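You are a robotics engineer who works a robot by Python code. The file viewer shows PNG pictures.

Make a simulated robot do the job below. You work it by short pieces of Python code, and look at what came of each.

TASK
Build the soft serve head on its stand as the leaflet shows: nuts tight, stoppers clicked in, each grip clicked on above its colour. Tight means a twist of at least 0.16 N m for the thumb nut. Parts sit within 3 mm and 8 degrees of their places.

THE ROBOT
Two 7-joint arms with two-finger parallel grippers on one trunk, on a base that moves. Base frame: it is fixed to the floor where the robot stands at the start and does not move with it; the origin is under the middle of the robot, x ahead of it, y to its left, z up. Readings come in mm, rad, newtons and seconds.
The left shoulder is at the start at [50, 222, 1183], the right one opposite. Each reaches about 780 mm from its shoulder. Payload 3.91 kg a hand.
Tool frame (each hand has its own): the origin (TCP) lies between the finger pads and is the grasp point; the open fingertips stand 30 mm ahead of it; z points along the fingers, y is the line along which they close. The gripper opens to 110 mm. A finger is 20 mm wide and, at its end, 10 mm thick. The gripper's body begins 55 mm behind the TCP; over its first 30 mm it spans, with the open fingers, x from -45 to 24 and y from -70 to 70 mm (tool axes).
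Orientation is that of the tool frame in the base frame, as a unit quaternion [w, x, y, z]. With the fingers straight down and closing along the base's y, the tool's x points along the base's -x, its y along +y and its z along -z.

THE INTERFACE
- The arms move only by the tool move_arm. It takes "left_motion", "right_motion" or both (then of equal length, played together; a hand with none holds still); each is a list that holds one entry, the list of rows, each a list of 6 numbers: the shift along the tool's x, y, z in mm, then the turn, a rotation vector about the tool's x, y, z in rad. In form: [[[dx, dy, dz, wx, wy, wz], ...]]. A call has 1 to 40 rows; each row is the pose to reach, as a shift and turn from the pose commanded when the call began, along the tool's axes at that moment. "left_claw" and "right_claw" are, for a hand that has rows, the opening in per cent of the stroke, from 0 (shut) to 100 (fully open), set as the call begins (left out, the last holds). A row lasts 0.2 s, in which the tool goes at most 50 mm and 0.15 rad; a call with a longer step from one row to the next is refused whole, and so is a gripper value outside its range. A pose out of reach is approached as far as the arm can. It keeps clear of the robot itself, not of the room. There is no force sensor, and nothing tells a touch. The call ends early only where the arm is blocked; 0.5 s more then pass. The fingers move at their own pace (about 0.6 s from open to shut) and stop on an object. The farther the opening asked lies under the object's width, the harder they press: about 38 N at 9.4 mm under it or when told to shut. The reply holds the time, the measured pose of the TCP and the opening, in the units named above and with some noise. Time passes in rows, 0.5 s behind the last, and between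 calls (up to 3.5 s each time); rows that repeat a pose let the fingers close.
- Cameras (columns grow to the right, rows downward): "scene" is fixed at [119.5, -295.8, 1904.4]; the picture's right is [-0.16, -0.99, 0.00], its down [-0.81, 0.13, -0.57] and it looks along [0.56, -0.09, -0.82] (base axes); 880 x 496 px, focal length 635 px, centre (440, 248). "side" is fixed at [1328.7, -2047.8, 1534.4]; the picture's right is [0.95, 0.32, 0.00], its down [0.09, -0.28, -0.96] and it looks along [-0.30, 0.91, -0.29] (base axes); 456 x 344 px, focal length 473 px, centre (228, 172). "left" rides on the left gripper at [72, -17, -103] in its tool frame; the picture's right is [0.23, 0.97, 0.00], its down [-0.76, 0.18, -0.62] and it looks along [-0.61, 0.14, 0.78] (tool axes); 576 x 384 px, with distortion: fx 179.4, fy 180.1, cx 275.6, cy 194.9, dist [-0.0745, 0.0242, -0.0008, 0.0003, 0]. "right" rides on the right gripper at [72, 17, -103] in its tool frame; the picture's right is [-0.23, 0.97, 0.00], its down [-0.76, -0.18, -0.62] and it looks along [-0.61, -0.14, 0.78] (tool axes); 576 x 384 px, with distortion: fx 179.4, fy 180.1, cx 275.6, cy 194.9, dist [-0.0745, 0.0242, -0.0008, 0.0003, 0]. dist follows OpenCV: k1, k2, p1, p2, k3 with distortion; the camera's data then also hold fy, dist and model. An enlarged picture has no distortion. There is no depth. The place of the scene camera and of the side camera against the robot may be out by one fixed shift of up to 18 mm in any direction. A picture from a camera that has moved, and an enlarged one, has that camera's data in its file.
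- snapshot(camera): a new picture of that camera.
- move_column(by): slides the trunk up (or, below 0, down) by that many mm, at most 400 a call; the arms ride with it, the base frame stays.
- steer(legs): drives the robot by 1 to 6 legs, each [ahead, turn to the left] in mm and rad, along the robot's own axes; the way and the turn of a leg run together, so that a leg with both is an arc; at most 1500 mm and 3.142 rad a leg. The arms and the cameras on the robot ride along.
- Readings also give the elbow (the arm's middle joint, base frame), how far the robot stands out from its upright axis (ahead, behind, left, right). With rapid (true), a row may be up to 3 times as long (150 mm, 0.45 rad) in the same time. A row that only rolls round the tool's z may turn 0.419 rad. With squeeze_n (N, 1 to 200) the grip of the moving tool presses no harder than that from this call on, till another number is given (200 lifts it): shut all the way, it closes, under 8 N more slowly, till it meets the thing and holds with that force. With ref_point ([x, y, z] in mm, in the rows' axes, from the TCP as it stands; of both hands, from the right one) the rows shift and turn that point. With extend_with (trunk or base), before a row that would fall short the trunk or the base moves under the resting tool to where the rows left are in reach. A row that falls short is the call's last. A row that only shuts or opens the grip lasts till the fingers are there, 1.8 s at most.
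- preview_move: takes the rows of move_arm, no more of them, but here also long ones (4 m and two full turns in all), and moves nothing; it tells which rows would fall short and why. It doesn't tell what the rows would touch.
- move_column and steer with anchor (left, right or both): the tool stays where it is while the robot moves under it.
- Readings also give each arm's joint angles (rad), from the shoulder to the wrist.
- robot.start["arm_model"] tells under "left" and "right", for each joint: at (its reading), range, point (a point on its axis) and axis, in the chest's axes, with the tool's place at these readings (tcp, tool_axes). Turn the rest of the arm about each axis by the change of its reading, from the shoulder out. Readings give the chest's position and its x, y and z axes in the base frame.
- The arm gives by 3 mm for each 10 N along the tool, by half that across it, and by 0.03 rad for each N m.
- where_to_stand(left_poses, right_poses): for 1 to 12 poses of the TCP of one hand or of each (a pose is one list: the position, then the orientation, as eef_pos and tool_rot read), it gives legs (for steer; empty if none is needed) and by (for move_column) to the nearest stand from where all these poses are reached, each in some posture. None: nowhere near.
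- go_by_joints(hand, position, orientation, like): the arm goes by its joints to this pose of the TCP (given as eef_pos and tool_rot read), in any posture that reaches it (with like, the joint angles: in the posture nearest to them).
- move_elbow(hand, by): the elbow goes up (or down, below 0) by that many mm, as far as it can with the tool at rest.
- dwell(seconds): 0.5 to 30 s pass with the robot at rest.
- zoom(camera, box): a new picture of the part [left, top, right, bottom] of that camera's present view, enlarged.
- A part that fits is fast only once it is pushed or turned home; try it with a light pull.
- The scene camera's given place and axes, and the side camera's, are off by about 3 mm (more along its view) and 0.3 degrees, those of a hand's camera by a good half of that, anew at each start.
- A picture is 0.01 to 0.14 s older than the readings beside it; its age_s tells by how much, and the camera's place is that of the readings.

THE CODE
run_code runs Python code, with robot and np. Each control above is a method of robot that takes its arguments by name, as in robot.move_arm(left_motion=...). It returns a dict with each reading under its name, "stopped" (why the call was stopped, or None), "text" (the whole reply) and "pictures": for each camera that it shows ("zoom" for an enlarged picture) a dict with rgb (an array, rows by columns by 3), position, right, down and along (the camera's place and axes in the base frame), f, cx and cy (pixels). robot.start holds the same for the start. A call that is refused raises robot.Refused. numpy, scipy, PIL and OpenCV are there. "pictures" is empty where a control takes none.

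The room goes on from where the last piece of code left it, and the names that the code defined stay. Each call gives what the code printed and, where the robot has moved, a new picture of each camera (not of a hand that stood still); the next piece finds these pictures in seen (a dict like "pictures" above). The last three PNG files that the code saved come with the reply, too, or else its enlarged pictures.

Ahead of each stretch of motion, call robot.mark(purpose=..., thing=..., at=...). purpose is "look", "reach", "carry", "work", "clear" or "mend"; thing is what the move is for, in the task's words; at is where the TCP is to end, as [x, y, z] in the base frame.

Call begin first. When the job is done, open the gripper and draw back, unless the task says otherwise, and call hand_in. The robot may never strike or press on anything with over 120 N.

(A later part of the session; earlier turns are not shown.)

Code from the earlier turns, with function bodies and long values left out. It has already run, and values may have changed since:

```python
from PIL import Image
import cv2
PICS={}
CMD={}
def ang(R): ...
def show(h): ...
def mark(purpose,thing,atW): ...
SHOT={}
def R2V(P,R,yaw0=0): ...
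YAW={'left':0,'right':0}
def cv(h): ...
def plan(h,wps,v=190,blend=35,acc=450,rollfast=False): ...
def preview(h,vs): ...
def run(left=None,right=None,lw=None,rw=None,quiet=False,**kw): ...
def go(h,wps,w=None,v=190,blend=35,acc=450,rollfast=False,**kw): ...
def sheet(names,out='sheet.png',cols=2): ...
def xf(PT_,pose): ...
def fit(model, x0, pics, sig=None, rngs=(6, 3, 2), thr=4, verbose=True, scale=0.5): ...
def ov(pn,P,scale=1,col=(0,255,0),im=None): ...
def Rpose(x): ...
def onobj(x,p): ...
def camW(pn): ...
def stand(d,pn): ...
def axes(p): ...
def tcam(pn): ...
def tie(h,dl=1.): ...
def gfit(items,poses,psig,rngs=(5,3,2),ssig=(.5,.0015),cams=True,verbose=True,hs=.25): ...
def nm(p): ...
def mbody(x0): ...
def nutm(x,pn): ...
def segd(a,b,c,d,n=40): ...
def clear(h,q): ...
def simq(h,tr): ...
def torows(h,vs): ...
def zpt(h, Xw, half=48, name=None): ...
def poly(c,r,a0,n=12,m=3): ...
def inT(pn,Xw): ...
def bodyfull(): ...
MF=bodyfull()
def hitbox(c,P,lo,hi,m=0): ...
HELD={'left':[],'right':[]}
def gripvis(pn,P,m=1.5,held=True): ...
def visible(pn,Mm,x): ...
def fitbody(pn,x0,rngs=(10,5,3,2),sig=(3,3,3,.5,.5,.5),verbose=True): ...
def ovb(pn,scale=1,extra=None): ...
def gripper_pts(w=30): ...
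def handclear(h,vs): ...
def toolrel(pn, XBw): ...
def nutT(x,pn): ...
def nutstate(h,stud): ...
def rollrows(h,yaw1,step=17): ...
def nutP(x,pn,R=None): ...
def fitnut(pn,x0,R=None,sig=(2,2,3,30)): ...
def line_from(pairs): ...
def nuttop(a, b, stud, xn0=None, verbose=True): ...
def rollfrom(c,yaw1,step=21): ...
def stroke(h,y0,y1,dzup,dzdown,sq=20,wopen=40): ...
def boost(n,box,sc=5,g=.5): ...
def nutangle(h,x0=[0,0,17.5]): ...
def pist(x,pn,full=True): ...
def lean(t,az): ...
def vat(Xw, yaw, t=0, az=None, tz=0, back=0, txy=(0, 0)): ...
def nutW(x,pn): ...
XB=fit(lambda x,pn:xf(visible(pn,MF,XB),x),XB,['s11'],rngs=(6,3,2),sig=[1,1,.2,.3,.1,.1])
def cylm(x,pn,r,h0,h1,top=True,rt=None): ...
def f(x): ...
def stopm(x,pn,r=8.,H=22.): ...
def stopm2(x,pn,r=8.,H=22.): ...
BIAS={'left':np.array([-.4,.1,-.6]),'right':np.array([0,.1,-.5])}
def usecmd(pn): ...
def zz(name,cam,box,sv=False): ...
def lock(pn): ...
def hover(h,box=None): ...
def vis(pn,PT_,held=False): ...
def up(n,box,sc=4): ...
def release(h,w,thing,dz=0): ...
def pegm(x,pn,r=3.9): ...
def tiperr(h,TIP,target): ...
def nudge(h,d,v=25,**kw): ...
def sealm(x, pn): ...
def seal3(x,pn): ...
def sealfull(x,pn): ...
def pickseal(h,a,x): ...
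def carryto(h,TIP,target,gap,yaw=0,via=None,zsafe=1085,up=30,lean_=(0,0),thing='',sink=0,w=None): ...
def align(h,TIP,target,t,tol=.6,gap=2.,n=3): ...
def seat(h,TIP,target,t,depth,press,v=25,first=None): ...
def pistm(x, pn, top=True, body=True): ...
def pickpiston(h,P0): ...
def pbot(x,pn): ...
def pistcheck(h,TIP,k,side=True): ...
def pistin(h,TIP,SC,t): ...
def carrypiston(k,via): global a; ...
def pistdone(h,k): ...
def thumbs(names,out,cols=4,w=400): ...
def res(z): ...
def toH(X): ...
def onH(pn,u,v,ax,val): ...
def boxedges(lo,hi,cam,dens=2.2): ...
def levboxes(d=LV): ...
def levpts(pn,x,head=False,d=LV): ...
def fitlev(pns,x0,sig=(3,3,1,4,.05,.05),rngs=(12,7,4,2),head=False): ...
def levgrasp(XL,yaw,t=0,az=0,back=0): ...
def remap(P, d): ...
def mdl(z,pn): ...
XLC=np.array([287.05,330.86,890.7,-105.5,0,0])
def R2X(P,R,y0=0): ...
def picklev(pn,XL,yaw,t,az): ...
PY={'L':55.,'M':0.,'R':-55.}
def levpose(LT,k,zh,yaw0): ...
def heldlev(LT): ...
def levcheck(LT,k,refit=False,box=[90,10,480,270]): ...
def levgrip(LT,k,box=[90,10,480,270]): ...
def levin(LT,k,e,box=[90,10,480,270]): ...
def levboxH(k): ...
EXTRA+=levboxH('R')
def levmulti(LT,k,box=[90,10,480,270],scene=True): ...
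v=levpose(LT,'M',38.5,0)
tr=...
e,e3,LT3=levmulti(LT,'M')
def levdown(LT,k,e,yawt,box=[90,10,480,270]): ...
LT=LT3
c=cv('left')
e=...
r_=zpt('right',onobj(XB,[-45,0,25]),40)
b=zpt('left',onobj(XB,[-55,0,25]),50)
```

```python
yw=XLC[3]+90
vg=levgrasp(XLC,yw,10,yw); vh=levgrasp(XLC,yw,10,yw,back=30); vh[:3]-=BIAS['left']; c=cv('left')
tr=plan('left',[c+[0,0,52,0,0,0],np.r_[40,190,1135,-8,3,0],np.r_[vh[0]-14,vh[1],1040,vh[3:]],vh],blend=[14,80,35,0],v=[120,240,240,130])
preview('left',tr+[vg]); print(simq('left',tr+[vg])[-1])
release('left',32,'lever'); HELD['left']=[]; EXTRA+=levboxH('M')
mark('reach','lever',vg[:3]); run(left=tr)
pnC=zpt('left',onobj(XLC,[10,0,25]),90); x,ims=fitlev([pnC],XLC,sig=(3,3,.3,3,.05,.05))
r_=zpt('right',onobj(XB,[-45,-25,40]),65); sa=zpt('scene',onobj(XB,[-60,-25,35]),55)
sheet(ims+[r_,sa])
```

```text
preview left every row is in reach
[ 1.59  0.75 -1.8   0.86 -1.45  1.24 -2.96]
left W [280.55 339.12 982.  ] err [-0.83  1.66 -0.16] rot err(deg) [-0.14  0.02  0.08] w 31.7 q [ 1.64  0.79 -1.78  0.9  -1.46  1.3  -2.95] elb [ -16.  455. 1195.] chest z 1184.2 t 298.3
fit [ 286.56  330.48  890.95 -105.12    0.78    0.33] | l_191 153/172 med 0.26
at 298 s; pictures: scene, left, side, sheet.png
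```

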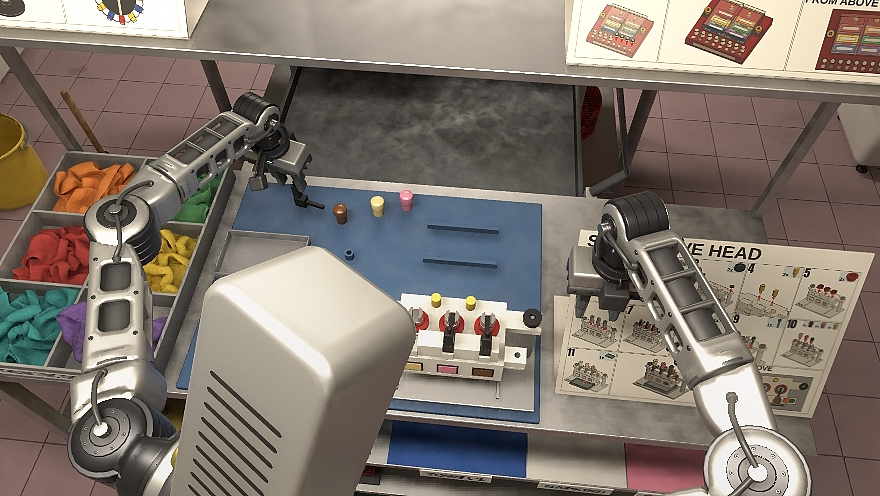

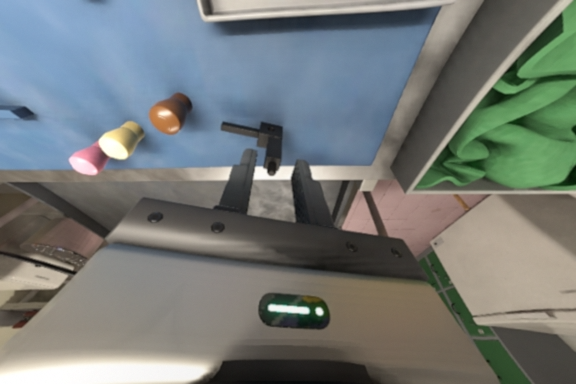

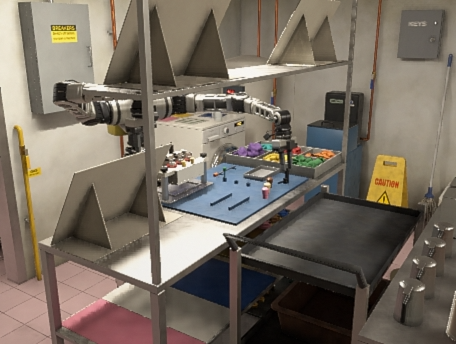

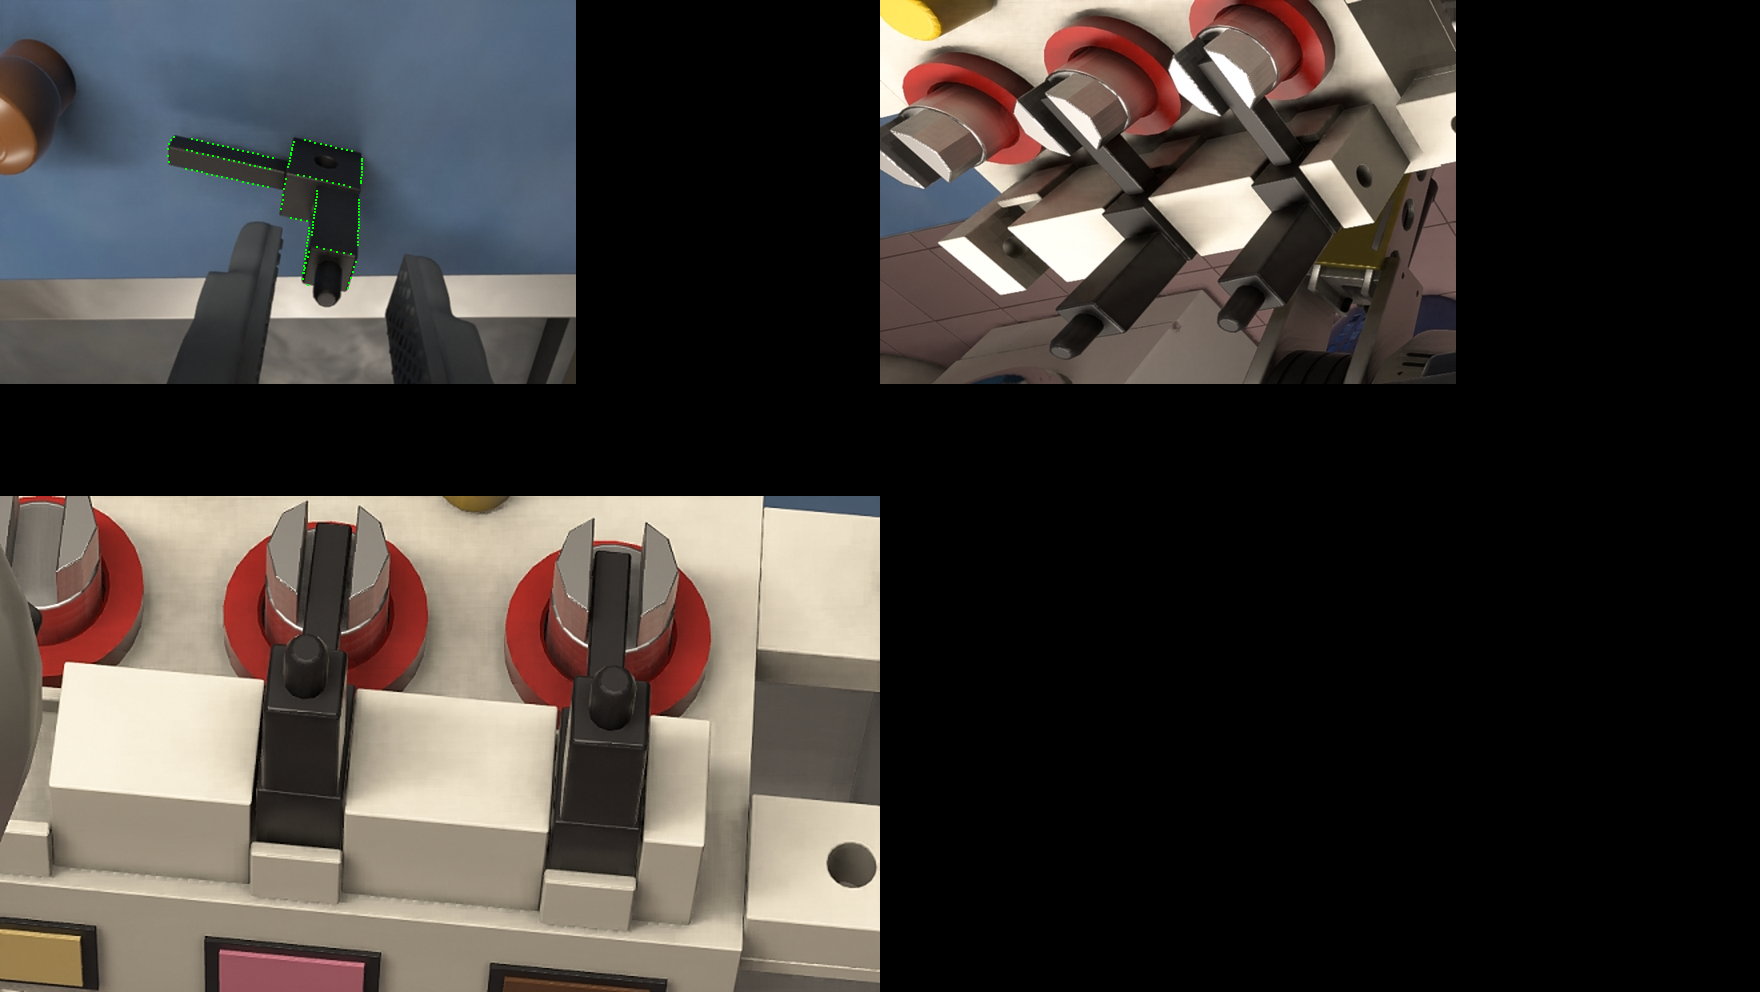

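```python
zz('gr1','left',[55,80,205,180]); zz('tray3','left',[180,0,470,100])
XLC=np.r_[x[:2],890.7,x[3],0,0]; yw=XLC[3]+90
LT=picklev(pnC,XLC,yw,10,yw); Image.open('sheet.png').save('a.png')
zz('gr2','left',[30,70,200,183]); sheet(['gr1','gr2'],'b.png')
```

```text
[  4.66  -3.1  -27.84   0.2    0.09   0.18]
left W [287.14 336.1  954.8 ] err [1.1  1.75 0.49] rot err(deg) [-0.3  -0.01 -0.03] w 31.7 q [ 1.58  0.75 -1.77  0.84 -1.46  1.25 -2.97] elb [ -14.  450. 1180.] chest z 1184.2 t 299.4
left W [287.14 336.52 954.6 ] err [1.09 2.17 0.29] rot err(deg) [-0.06  0.1  -0.12] w 12.8 q [ 1.58  0.75 -1.78  0.84 -1.46  1.25 -2.97] elb [ -14.  450. 1180.] chest z 1184.2 t 299.9
fit [ 286.52  331.81  890.66 -104.59    0.84    1.17] | l_194 97/102 med 0.20
lever in tool [ 8.06 -4.85 62.04] [[-0.01 -0.99 -0.16]
 [-1.    0.01 -0.02]
 [ 0.02  0.16 -0.99]]
at 300 s; pictures: scene, left, side, sheet.png, a.png, b.png
```

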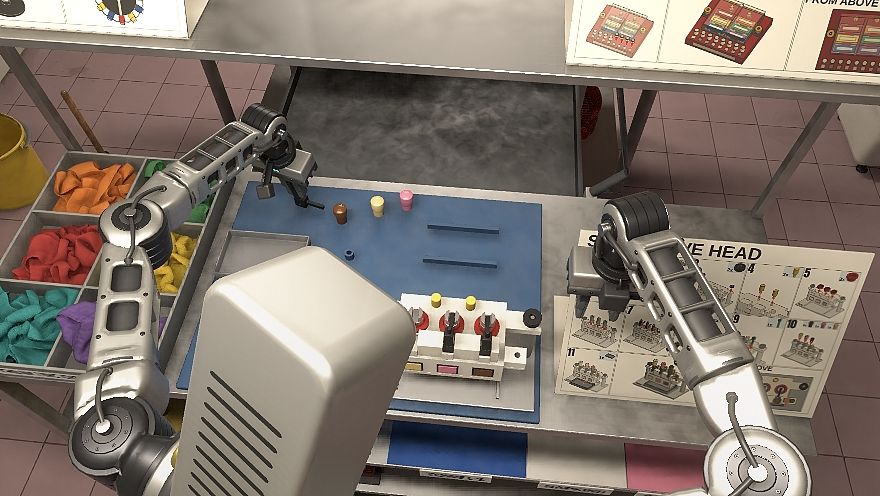

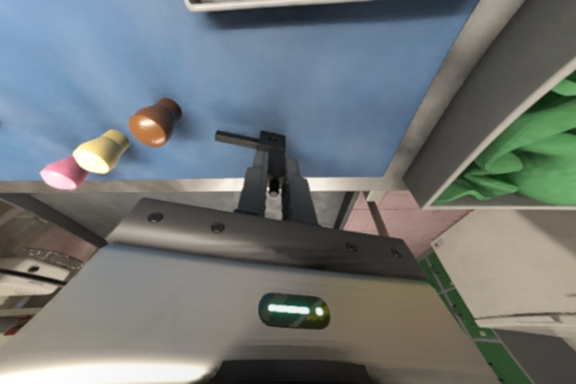

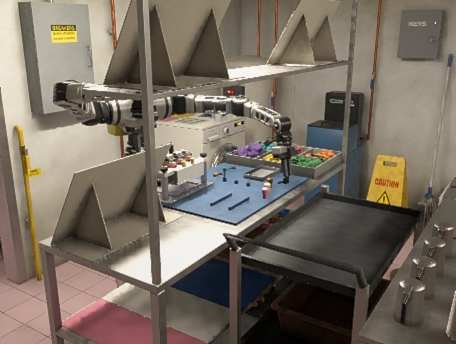

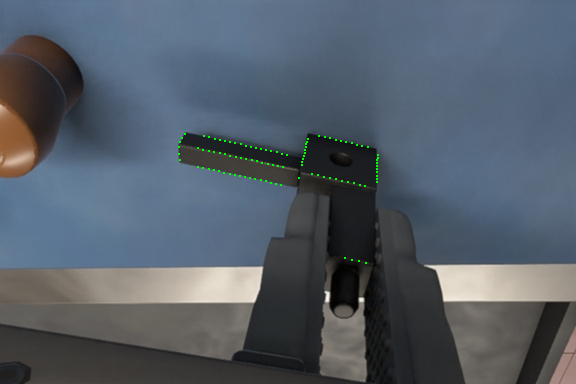

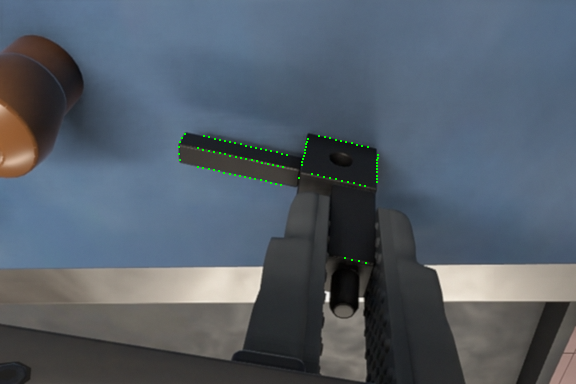

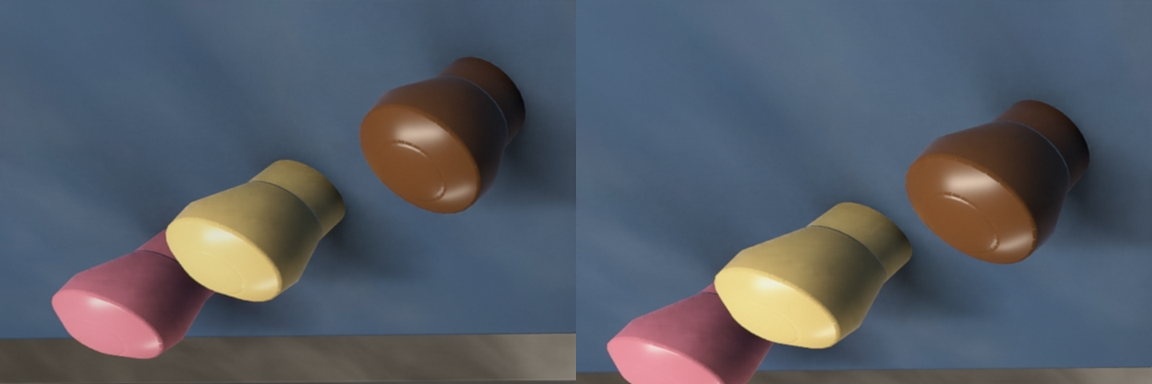

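```python
v=levpose(LT,'L',38.5,90); v[:3]-=BIAS['left']; print(v)
mark('carry','lever',levpose(LT,'L',14.5,90)[:3]); c=cv('left')
tr=plan('left',[c+[-4,0,55,0,0,0],np.r_[170,290,1075,20,7,3],np.r_[10,170,1135,75,2,8],np.r_[v[:2],1134,v[3:]],v],blend=[22,60,60,12,0],v=[120,220,220,200,70])
preview('left',tr); run(left=tr); HELD['left']=heldlev(LT)
e,e3,LT3=levmulti(LT,'L',box=[70,0,490,280])
```

```text
[ -67.21   54.23 1109.21   89.59    1.28    9.11]
preview left every row is in reach
left W [ -68.31   56.87 1108.4 ] err [-1.09  2.65 -0.81] rot err(deg) [-0.06  0.23 -0.14] w 12.8 q [ 2.09  0.25 -1.77  1.74 -1.07  1.59  0.17] elb [ -38.  312. 1323.] chest z 1183.3 t 304.5
fit [   0.86    2.66 1009.91    0.13   -0.03    0.08] | l_195 65/188 med 0.14
tool [ -68.15   55.67 1108.39] minus cmd [-0.94  1.44 -0.82] [-0.13  0.18 -0.16]
lever [ 0.06  0.79 36.86 -0.16 -0.16  0.08]
fit [   3.11    1.77 1008.71    0.14    0.07   -0.02] | r_197 190/195 med 0.11
fit [ -62.     57.47 1044.97   -0.56   -1.73   -1.31] | l_196 79/102 med 0.31; r_198 84/127 med 0.39
two cameras [ 0.23  0.92 35.87 -0.74 -1.73 -1.31]
at 305 s; pictures: scene, left, side, sheet.png
```

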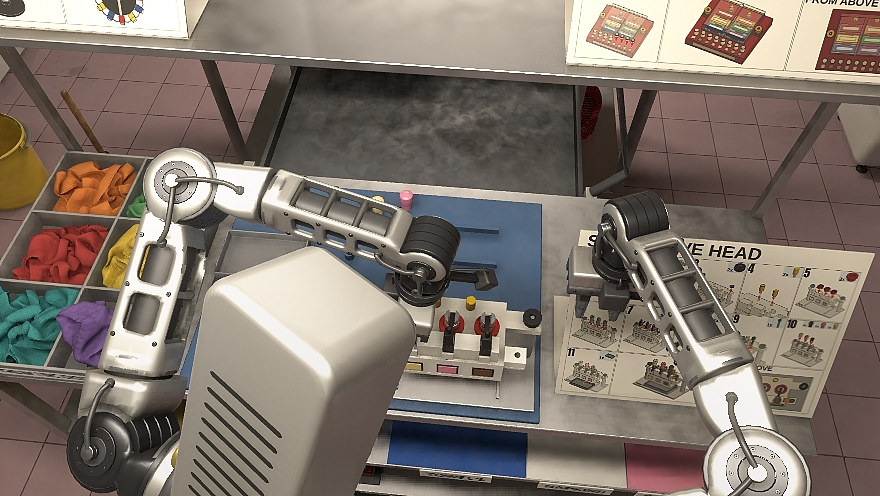

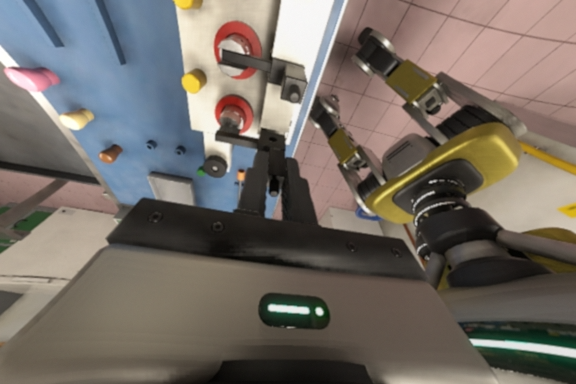

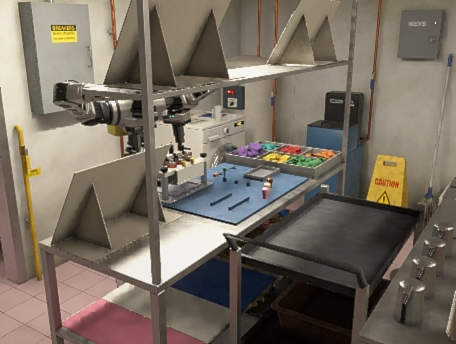

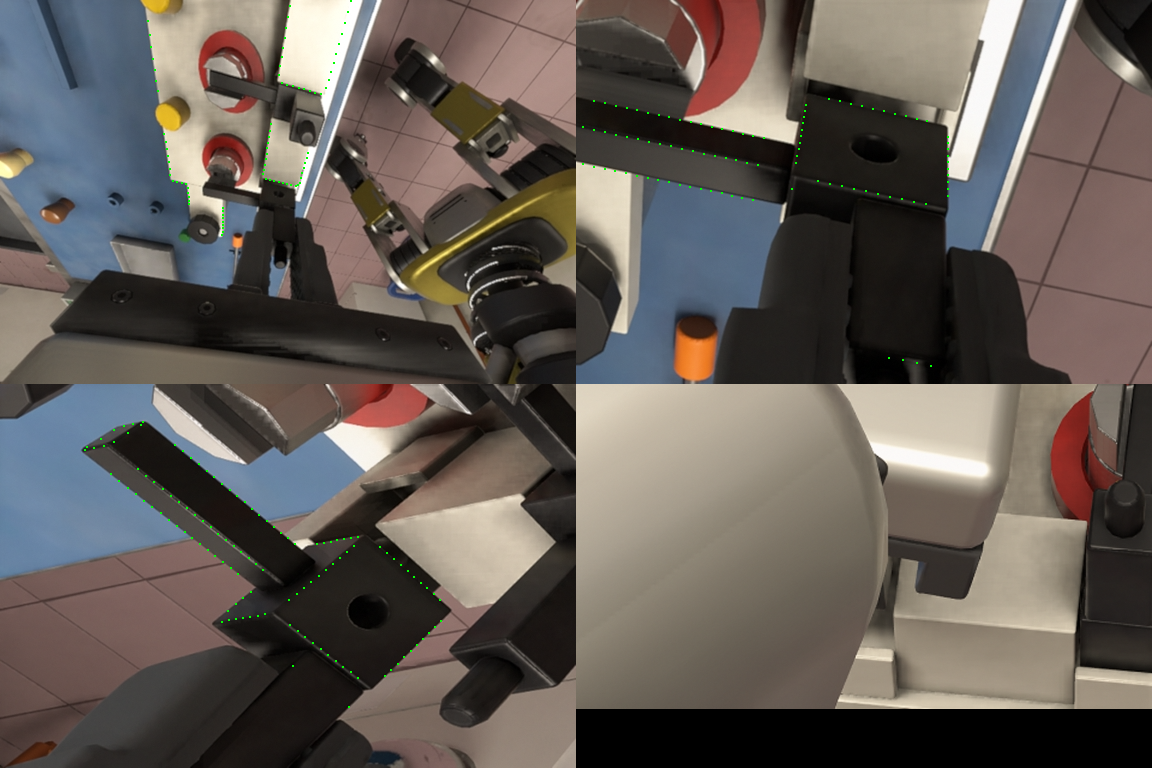

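```python
a='l_195'; P,R=tcam(a)
x=np.r_[onobj(XB,[-63.1+.15,55+.85,36.2]),XB[3]-.5,-1.2,-1.2]; LT=((x[:3]-P)@R,R.T@Rpose(x))
Rt=Rpose(np.r_[0,0,0,XB[3]+.3,0,0])@LT[1].T; Pt=onobj(XB,[-63.1,55,36.2])-Rt@LT[0]; Pc,Rc=CMD['left']
v1=R2V(Pc+Pt-P,Rt@R.T@Rc,YAW['left']); print(v1-cv('left'))
box=[70,0,490,280]
go('left',[v1+[0,0,.3,0,0,0],v1+[0,0,-4.5,0,0,0]],v=[15,18],blend=.4); a,e,x=levgrip(LT,'L',box)
r_=zpt('right',onobj(XB,[-45,55,30]),35); b=zpt('left',onobj(XB,[-50,55,30]),60); d_=zpt('side',onobj(XB,[-45,55,35]),18); sheet([b,r_,d_,ovb(a)])
```

```text
[ 1.21 -2.25  0.06  0.7  -1.33  1.21]
left W [ -66.35   53.77 1106.1 ] err [-0.35  1.79  1.33] rot err(deg) [-0.22 -0.26 -0.08] w 12.8 q [ 2.08  0.23 -1.78  1.71 -1.06  1.61  0.17] elb [ -37.  307. 1325.] chest z 1183.2 t 306.0
fit [  -1.91   -0.89 1019.2     0.07   -0.25    4.54] | l_200 63/180 med 0.13
tool [ -70.96   55.46 1090.53] minus cmd [ -4.96   3.48 -14.24] [ 0.15 -4.96 -0.06]
lever [ 1.59  2.36 18.97  0.39  0.23 -5.14]
at 306 s; pictures: scene, left, side, sheet.png
```

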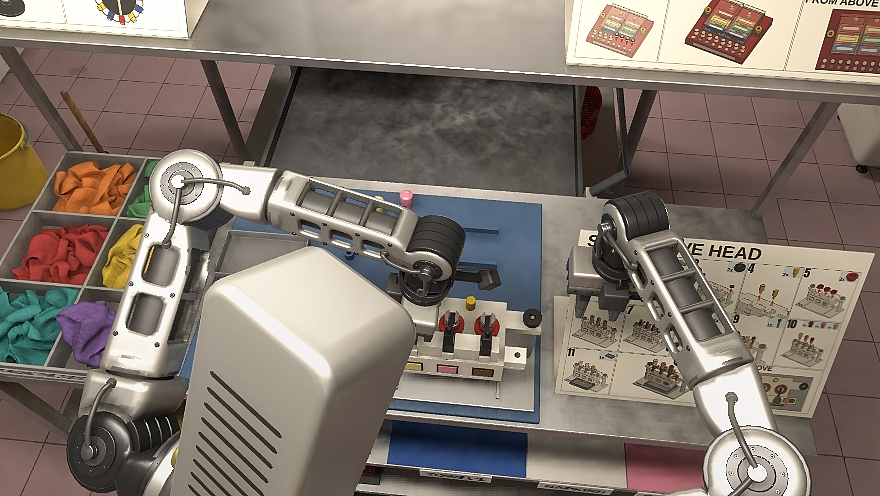

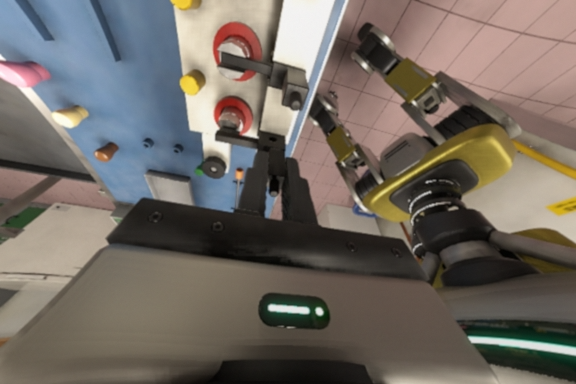

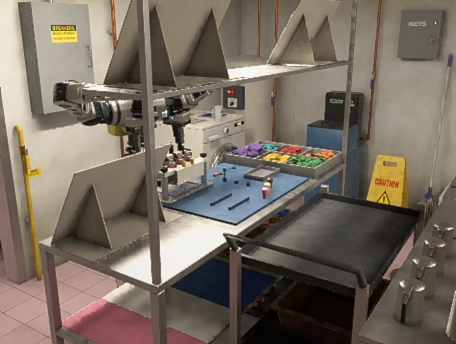

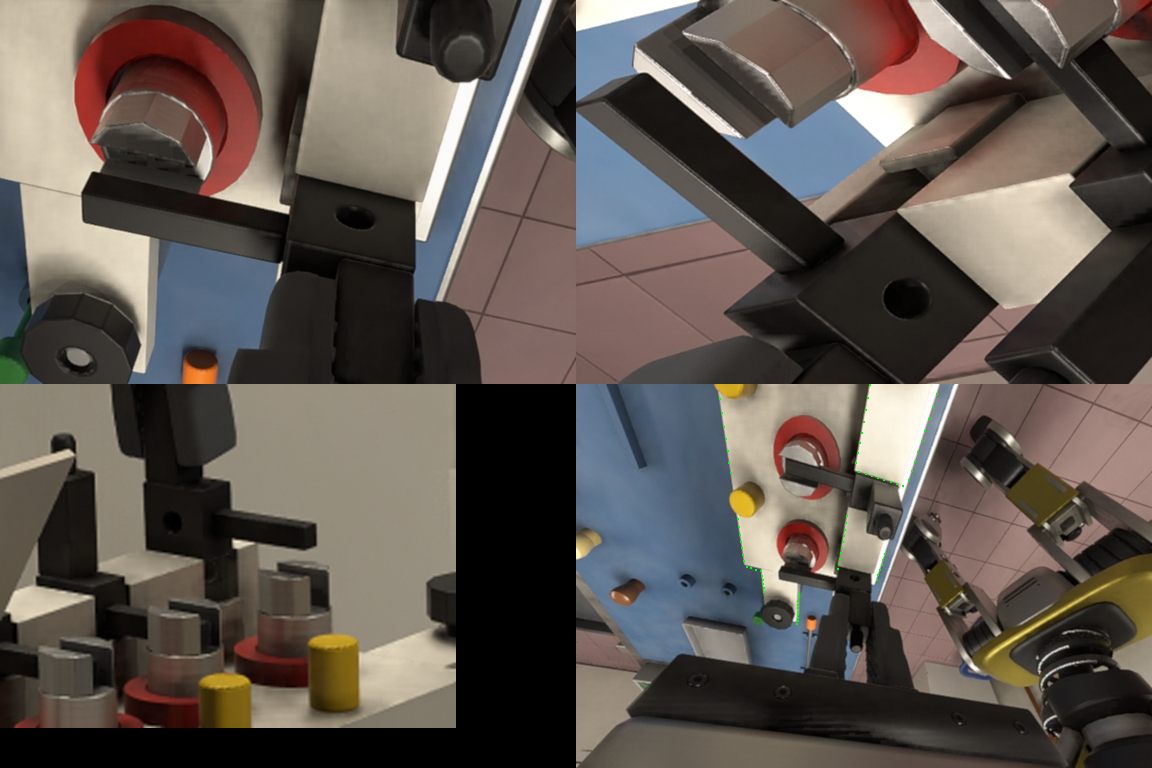

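```python
def hover2(h,box):
    a=nm(h[0]); zz(a,h,box); SHOT.pop(PICS[a]['shot'],None)
    fitbody(a,XB,rngs=(6,4,2,2),sig=(1.2,1.2,1.2,.12,.08,.08)); lock(a); P,R=tcam(a)
    print('tool',P,'minus cmd',P-CMD[h][0],np.degrees(ang(R@CMD[h][1].T))); return a,P,R
hover_old=hover
def hover(h,box=None): return hover2(h,box or [70,10,480,283])
a,e,xg=levgrip(LT,'L',[140,0,400,200])
ra=nm('r'); zz(ra,'right',[20,90,250,243]); SHOT.pop(PICS[ra]['shot'],None); fitbody(ra,XB,rngs=(10,6,3,2)); lock(ra); r_=zpt('right',onobj(xg,[15,0,12]),35)
x3,ims=fitlev([r_],xg,sig=(1,1,1,1,.2,.2),rngs=(8,4,2),head=True); print(np.r_[toH(x3[:3])-[-63.1,55,0],x3[3]-XB[3],x3[4:]])
sheet([ovb(a)]+ims)
```

```text
fit [   1.16    2.19 1009.25    0.14   -0.03   -0.1 ] | l_204 72/180 med 0.12
tool [ -67.18   52.8  1105.82] minus cmd [-1.18  0.82  1.05] [-0.09 -0.32 -0.11]
lever [ 0.31 -0.58 33.61  0.34  0.04 -0.51]
fit [   3.1     1.67 1008.71    0.14    0.08   -0.01] | r_205 182/187 med 0.12
fit [ -61.52   54.79 1042.84    0.78   -2.58   -0.23] | r_206 85/117 med 0.25
[ 0.7  -1.76 33.74  0.6  -2.58 -0.23]
at 306 s; pictures: sheet.png
```

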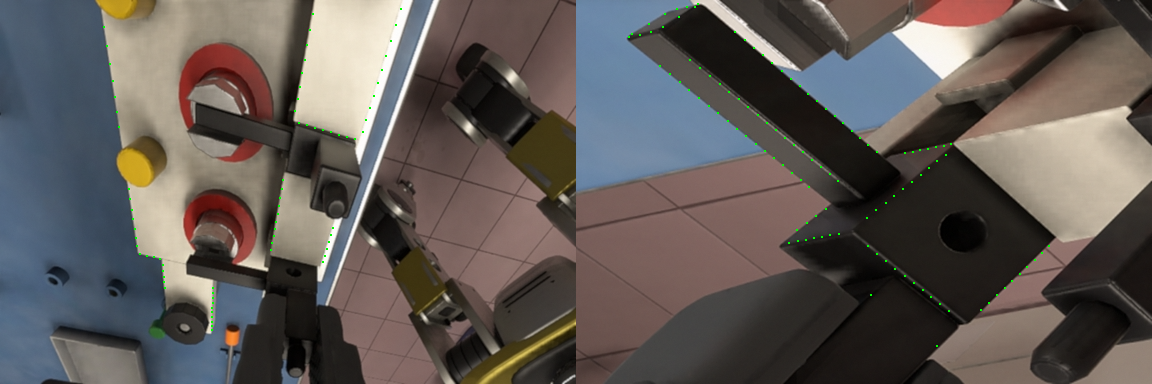

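```python
def levdown(LT,k,e,steps,box):
    for zt,lim,kx,ky in steps:
        c=cv('left'); d=np.r_[-e[0]*kx,-e[1]*ky,zt-e[2],0,0,0]
        go('left',[c+d*[1,1,.25,1,0,0],c+d],v=25,blend=1,quiet=True); a,e,x=levgrip(LT,k,box)
        if e[2]>lim: print('held up at',e[2]); break
    r_=zpt('right',onobj(XB,[-45,PY[k],25]),35); b=zpt('left',onobj(XB,[-50,PY[k],25]),60); d_=zpt('side',onobj(XB,[-45,PY[k],35]),18)
    sheet([b,r_,d_]); return e
box=[140,0,400,200]
e=levdown(LT,'L',e,((28.5,31.5,.6,1),(22,24.6,.7,.5),(16.5,18.6,.8,.4),(13.2,15.5,.5,.3)),box)
```

```text
fit [   1.57    1.8  1009.5     0.22   -0.04   -0.08] | l_207 72/181 med 0.12
tool [ -67.14   52.7  1100.48] minus cmd [-0.95  0.14  0.82] [-0.08 -0.21 -0.16]
lever [ 0.23 -0.67 28.27  0.3   0.04 -0.4 ]
fit [   0.65   -0.05 1015.12    0.06   -0.54    2.81] | l_208 68/177 med 0.15
tool [ -69.63   54.49 1085.18] minus cmd [-3.28  1.6  -8.21] [ 0.32 -3.18  0.02]
lever [ 0.96  1.59 13.35  0.47  0.42 -3.37]
fit [  -0.62   -1.95 1016.97   -0.04   -0.75    3.8 ] | l_209 68/177 med 0.24
tool [ -71.16   54.89 1084.59] minus cmd [ -4.04   2.63 -11.95] [ 0.54 -4.2   0.1 ]
lever [ 0.54  2.24 12.93  0.54  0.62 -4.39]
fit [  -0.59   -1.97 1016.69   -0.07   -0.67    3.77] | l_210 67/177 med 0.24
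tool [ -71.13   54.75 1084.81] minus cmd [ -3.74   3.17 -12.  ] [ 0.57 -4.15  0.14]
lever [ 0.51  2.14 13.14  0.57  0.65 -4.34]
at 308 s; pictures: scene, left, side, sheet.png
```

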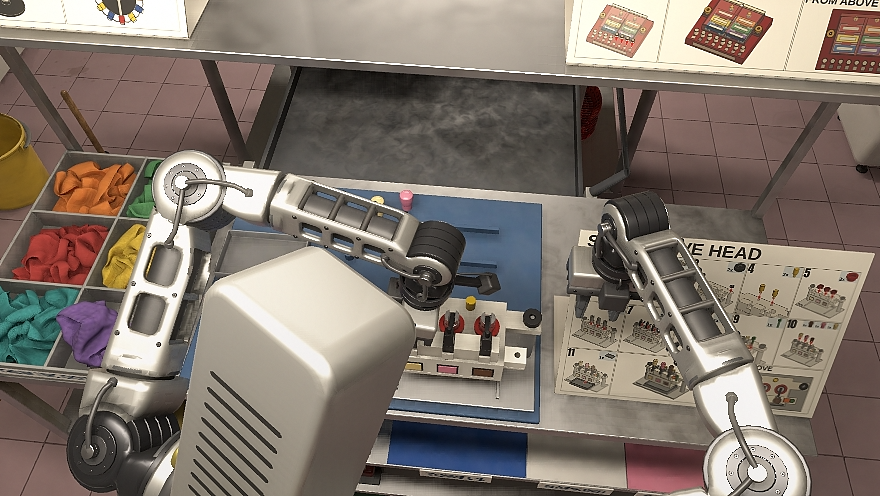

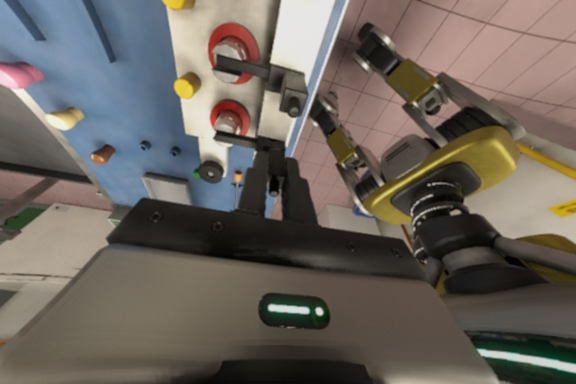

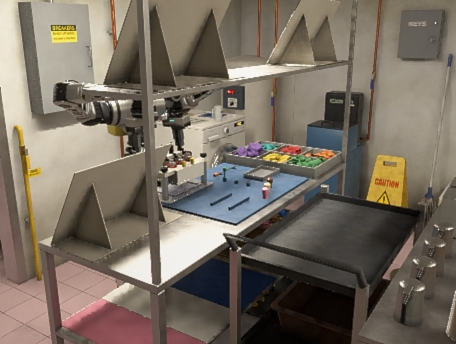

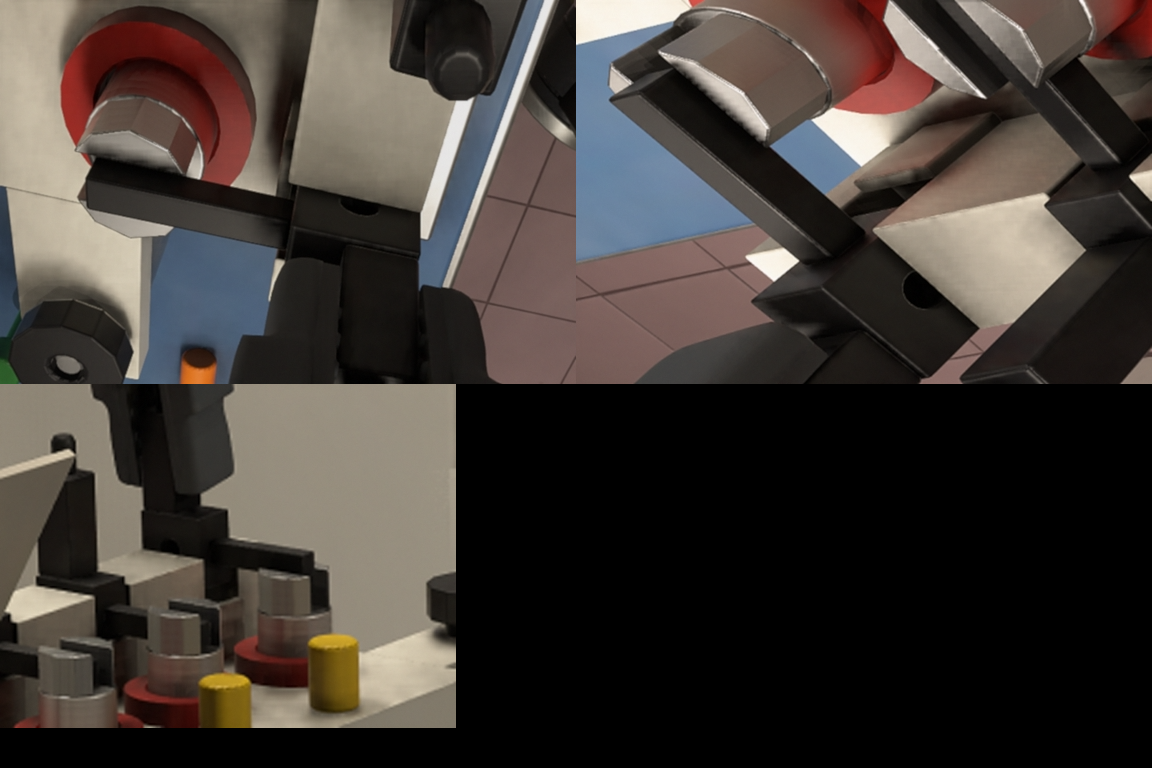

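```python
def hover(h,box=None):
    a=nm(h[0]); zz(a,h,box or [70,10,480,283]); SHOT.pop(PICS[a]['shot'],None)
    Mm=visible(a,MF,XB); PICS[a]['Mm']=Mm
    x=fit(lambda x,p:xf(Mm,np.r_[x,XB[3:]]),XB[:3],[a],rngs=(6,4,3),sig=(2,2,2),verbose=False)
    x0=np.r_[x,XB[3:]]; x=fit(lambda x,p:xf(Mm,x),x0,[a],rngs=(2,2),sig=(1.5,1.5,1.5,.15,.12,.12))
    if np.abs(x[3:]-XB[3:]).max()>.45: print('tilt rejected'); x=x0
    PICS[a]['xb']=x; lock(a); P,R=tcam(a)
    print('tool',P,'minus cmd',P-CMD[h][0],np.degrees(ang(R@CMD[h][1].T))); return a,P,R
a,e,xg=levgrip(LT,'L',[140,0,400,200]); print(cv('left')); show('left')
ra=nm('r'); zz(ra,'right',[20,90,250,243]); SHOT.pop(PICS[ra]['shot'],None); fitbody(ra,XB,rngs=(10,6,3,2)); lock(ra); r_=zpt('right',onobj(xg,[15,0,12]),35); b=zpt('left',onobj(xg,[15,0,12]),60)
M={pn:levpts(pn,xg,True) for pn in(r_,b)}
x3=fit(lambda x,pn:xf(M[pn],np.r_[x,xg[4:]]),xg[:4],[r_,b],sig=(1,1,1,1),rngs=(8,4,2)); x3=np.r_[x3,xg[4:]]; print(np.r_[toH(x3[:3])-[-63.1,55,0],x3[3]-XB[3]])
b2=zpt('left',onobj(XB,[-22,55,34]),26)
sheet([ovb(a),ov(r_,xf(M[r_],x3)[0]),ov(b,xf(M[b],x3)[0]),boost(b2,[0,0,576,384],1,.7)])
```

```text
fit [   2.08    1.33 1008.74    0.22   -0.02   -0.04] | l_214 70/177 med 0.11
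tool [ -68.4    52.68 1096.77] minus cmd [-1.01  1.1  -0.04] [-0.09 -0.34 -0.13]
lever [-0.91 -0.69 24.57  0.33  0.04 -0.52]
[ -67.39   51.58 1096.82   90.29   -0.05   10.32]
left W [ -68.24   53.89 1097.2 ] err [-0.85  2.31  0.38] rot err(deg) [ 0.01 -0.14 -0.07] w 12.8 q [ 2.07  0.22 -1.79  1.72 -1.07  1.59  0.18] elb [ -34.  306. 1322.] chest z 1183.2 t 308.3
fit [   3.08    1.81 1008.74    0.14    0.08   -0.  ] | r_215 184/188 med 0.12
fit [ -62.92   56.22 1033.28   -0.01] | r_216 62/91 med 0.42; l_217 57/75 med 0.36
[-0.72 -0.32 24.19 -0.2 ]
at 308 s; pictures: sheet.png
```

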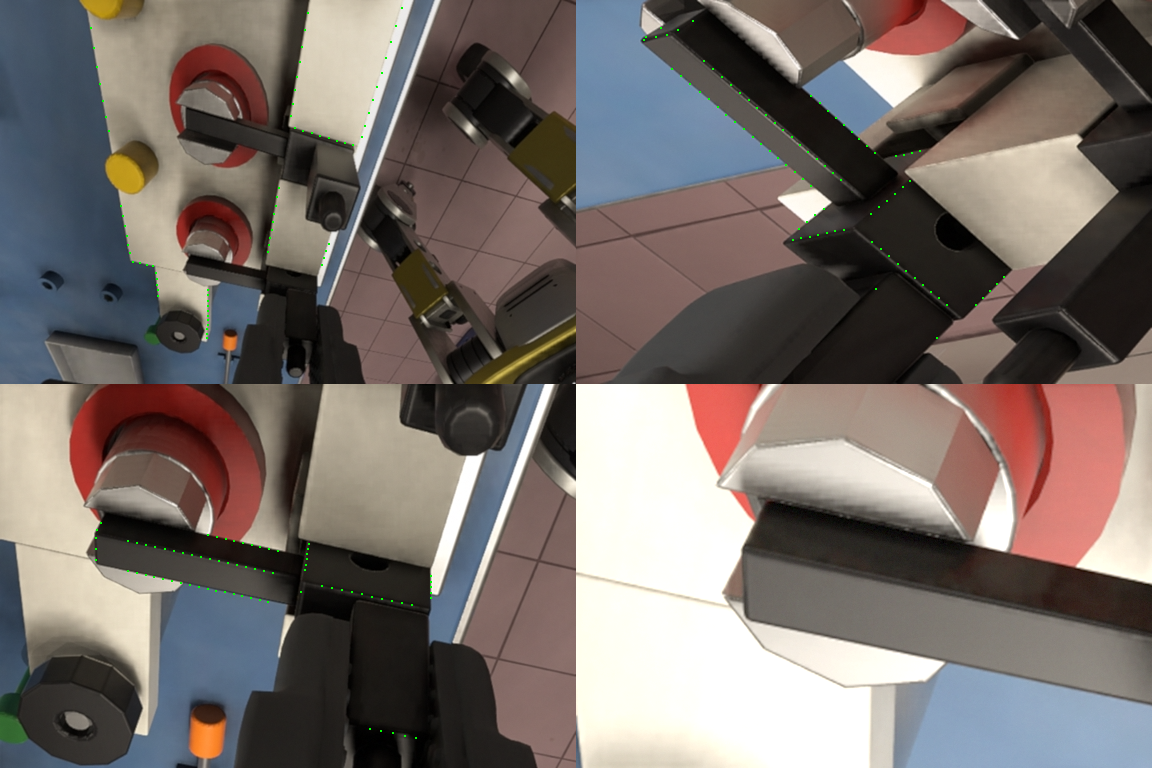

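```python
e=levdown(LT,'L',np.array([-.95,-.8,24.3]),((16.8,18.8,1,1),(13.2,15.5,.5,.3)),box)
```

```text
fit [   1.11    3.25 1009.48    0.3     0.      0.04] | l_219 70/176 med 0.14
tool [ -67.21   52.63 1090.51] minus cmd [-0.77  0.25  1.2 ] [-0.03 -0.22 -0.12]
lever [ 0.14 -0.66 18.3   0.33  0.1  -0.41]
fit [   1.51    0.78 1007.57    0.16   -0.02    0.1 ] | l_220 64/180 med 0.13
tool [ -67.52   52.75 1086.91] minus cmd [-1.01  0.17  2.7 ] [-0.19 -0.18 -0.14]
lever [-0.22 -0.72 14.69  0.32 -0.06 -0.37]
at 310 s; pictures: scene, left, side, sheet.png
```

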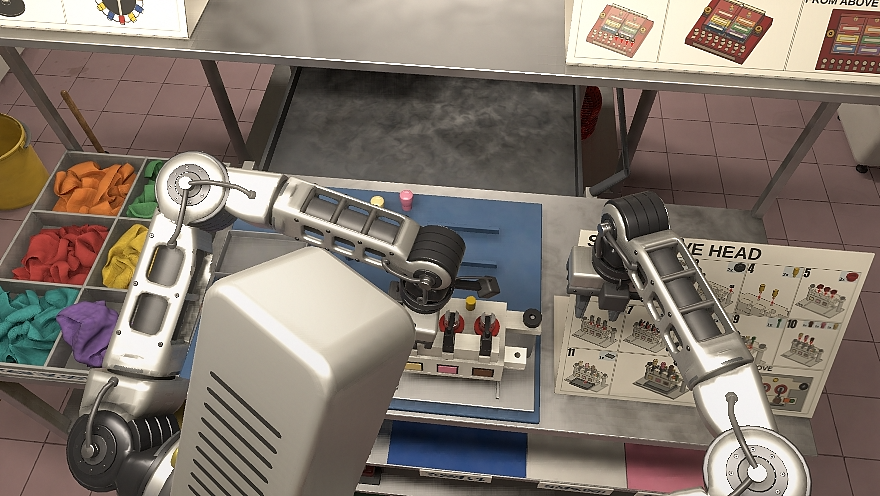

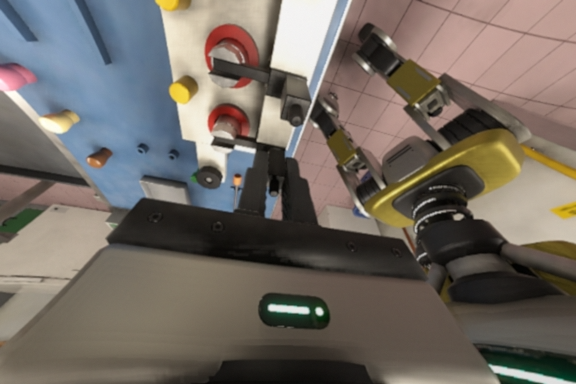

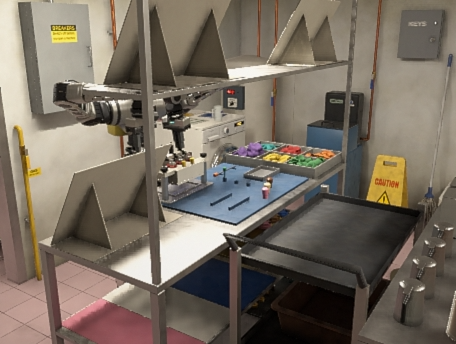

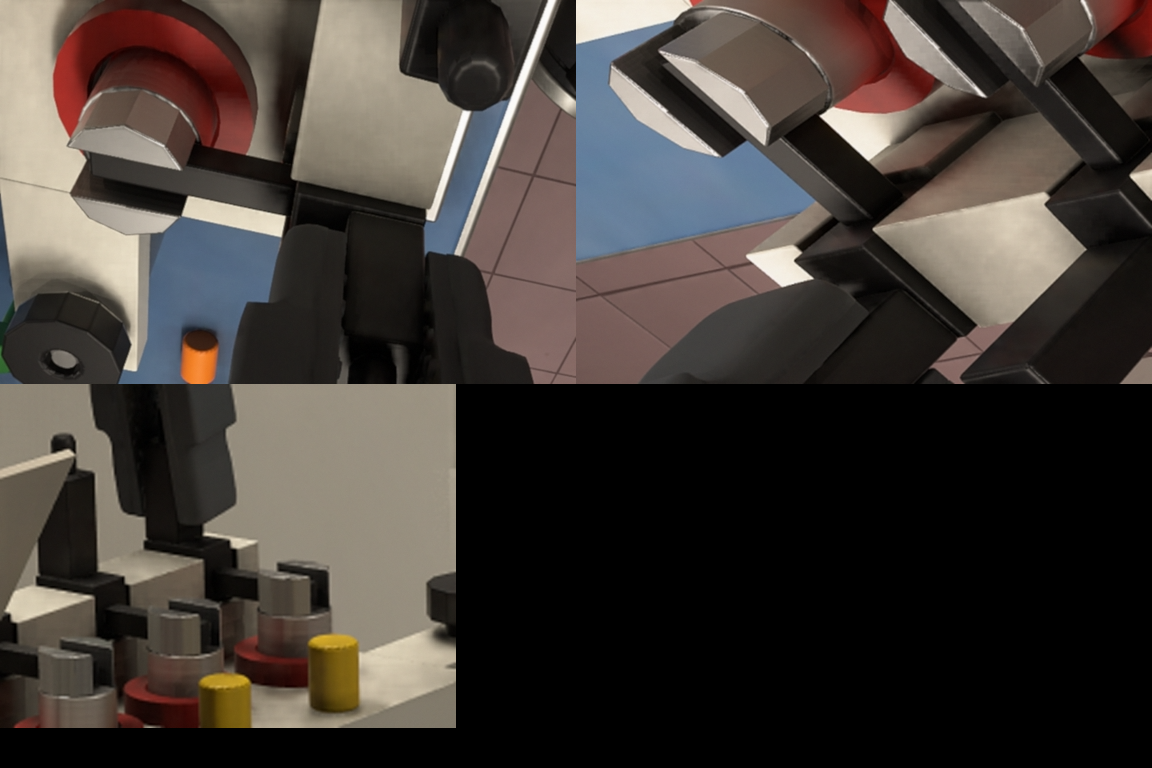

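```python
sheet([up('rod1',[0,0,576,384],2)],'a.png',1); sheet([up('pin2',[0,0,576,384],2)],'b.png',1); sheet(['rod2','pB1',cv2.resize(PICS['s1']['rgb'],(576,325)),up('q1',[620,320,740,420],4)[:384]],'c.png')
```

```text
at 310 s; pictures: a.png, b.png, c.png
```

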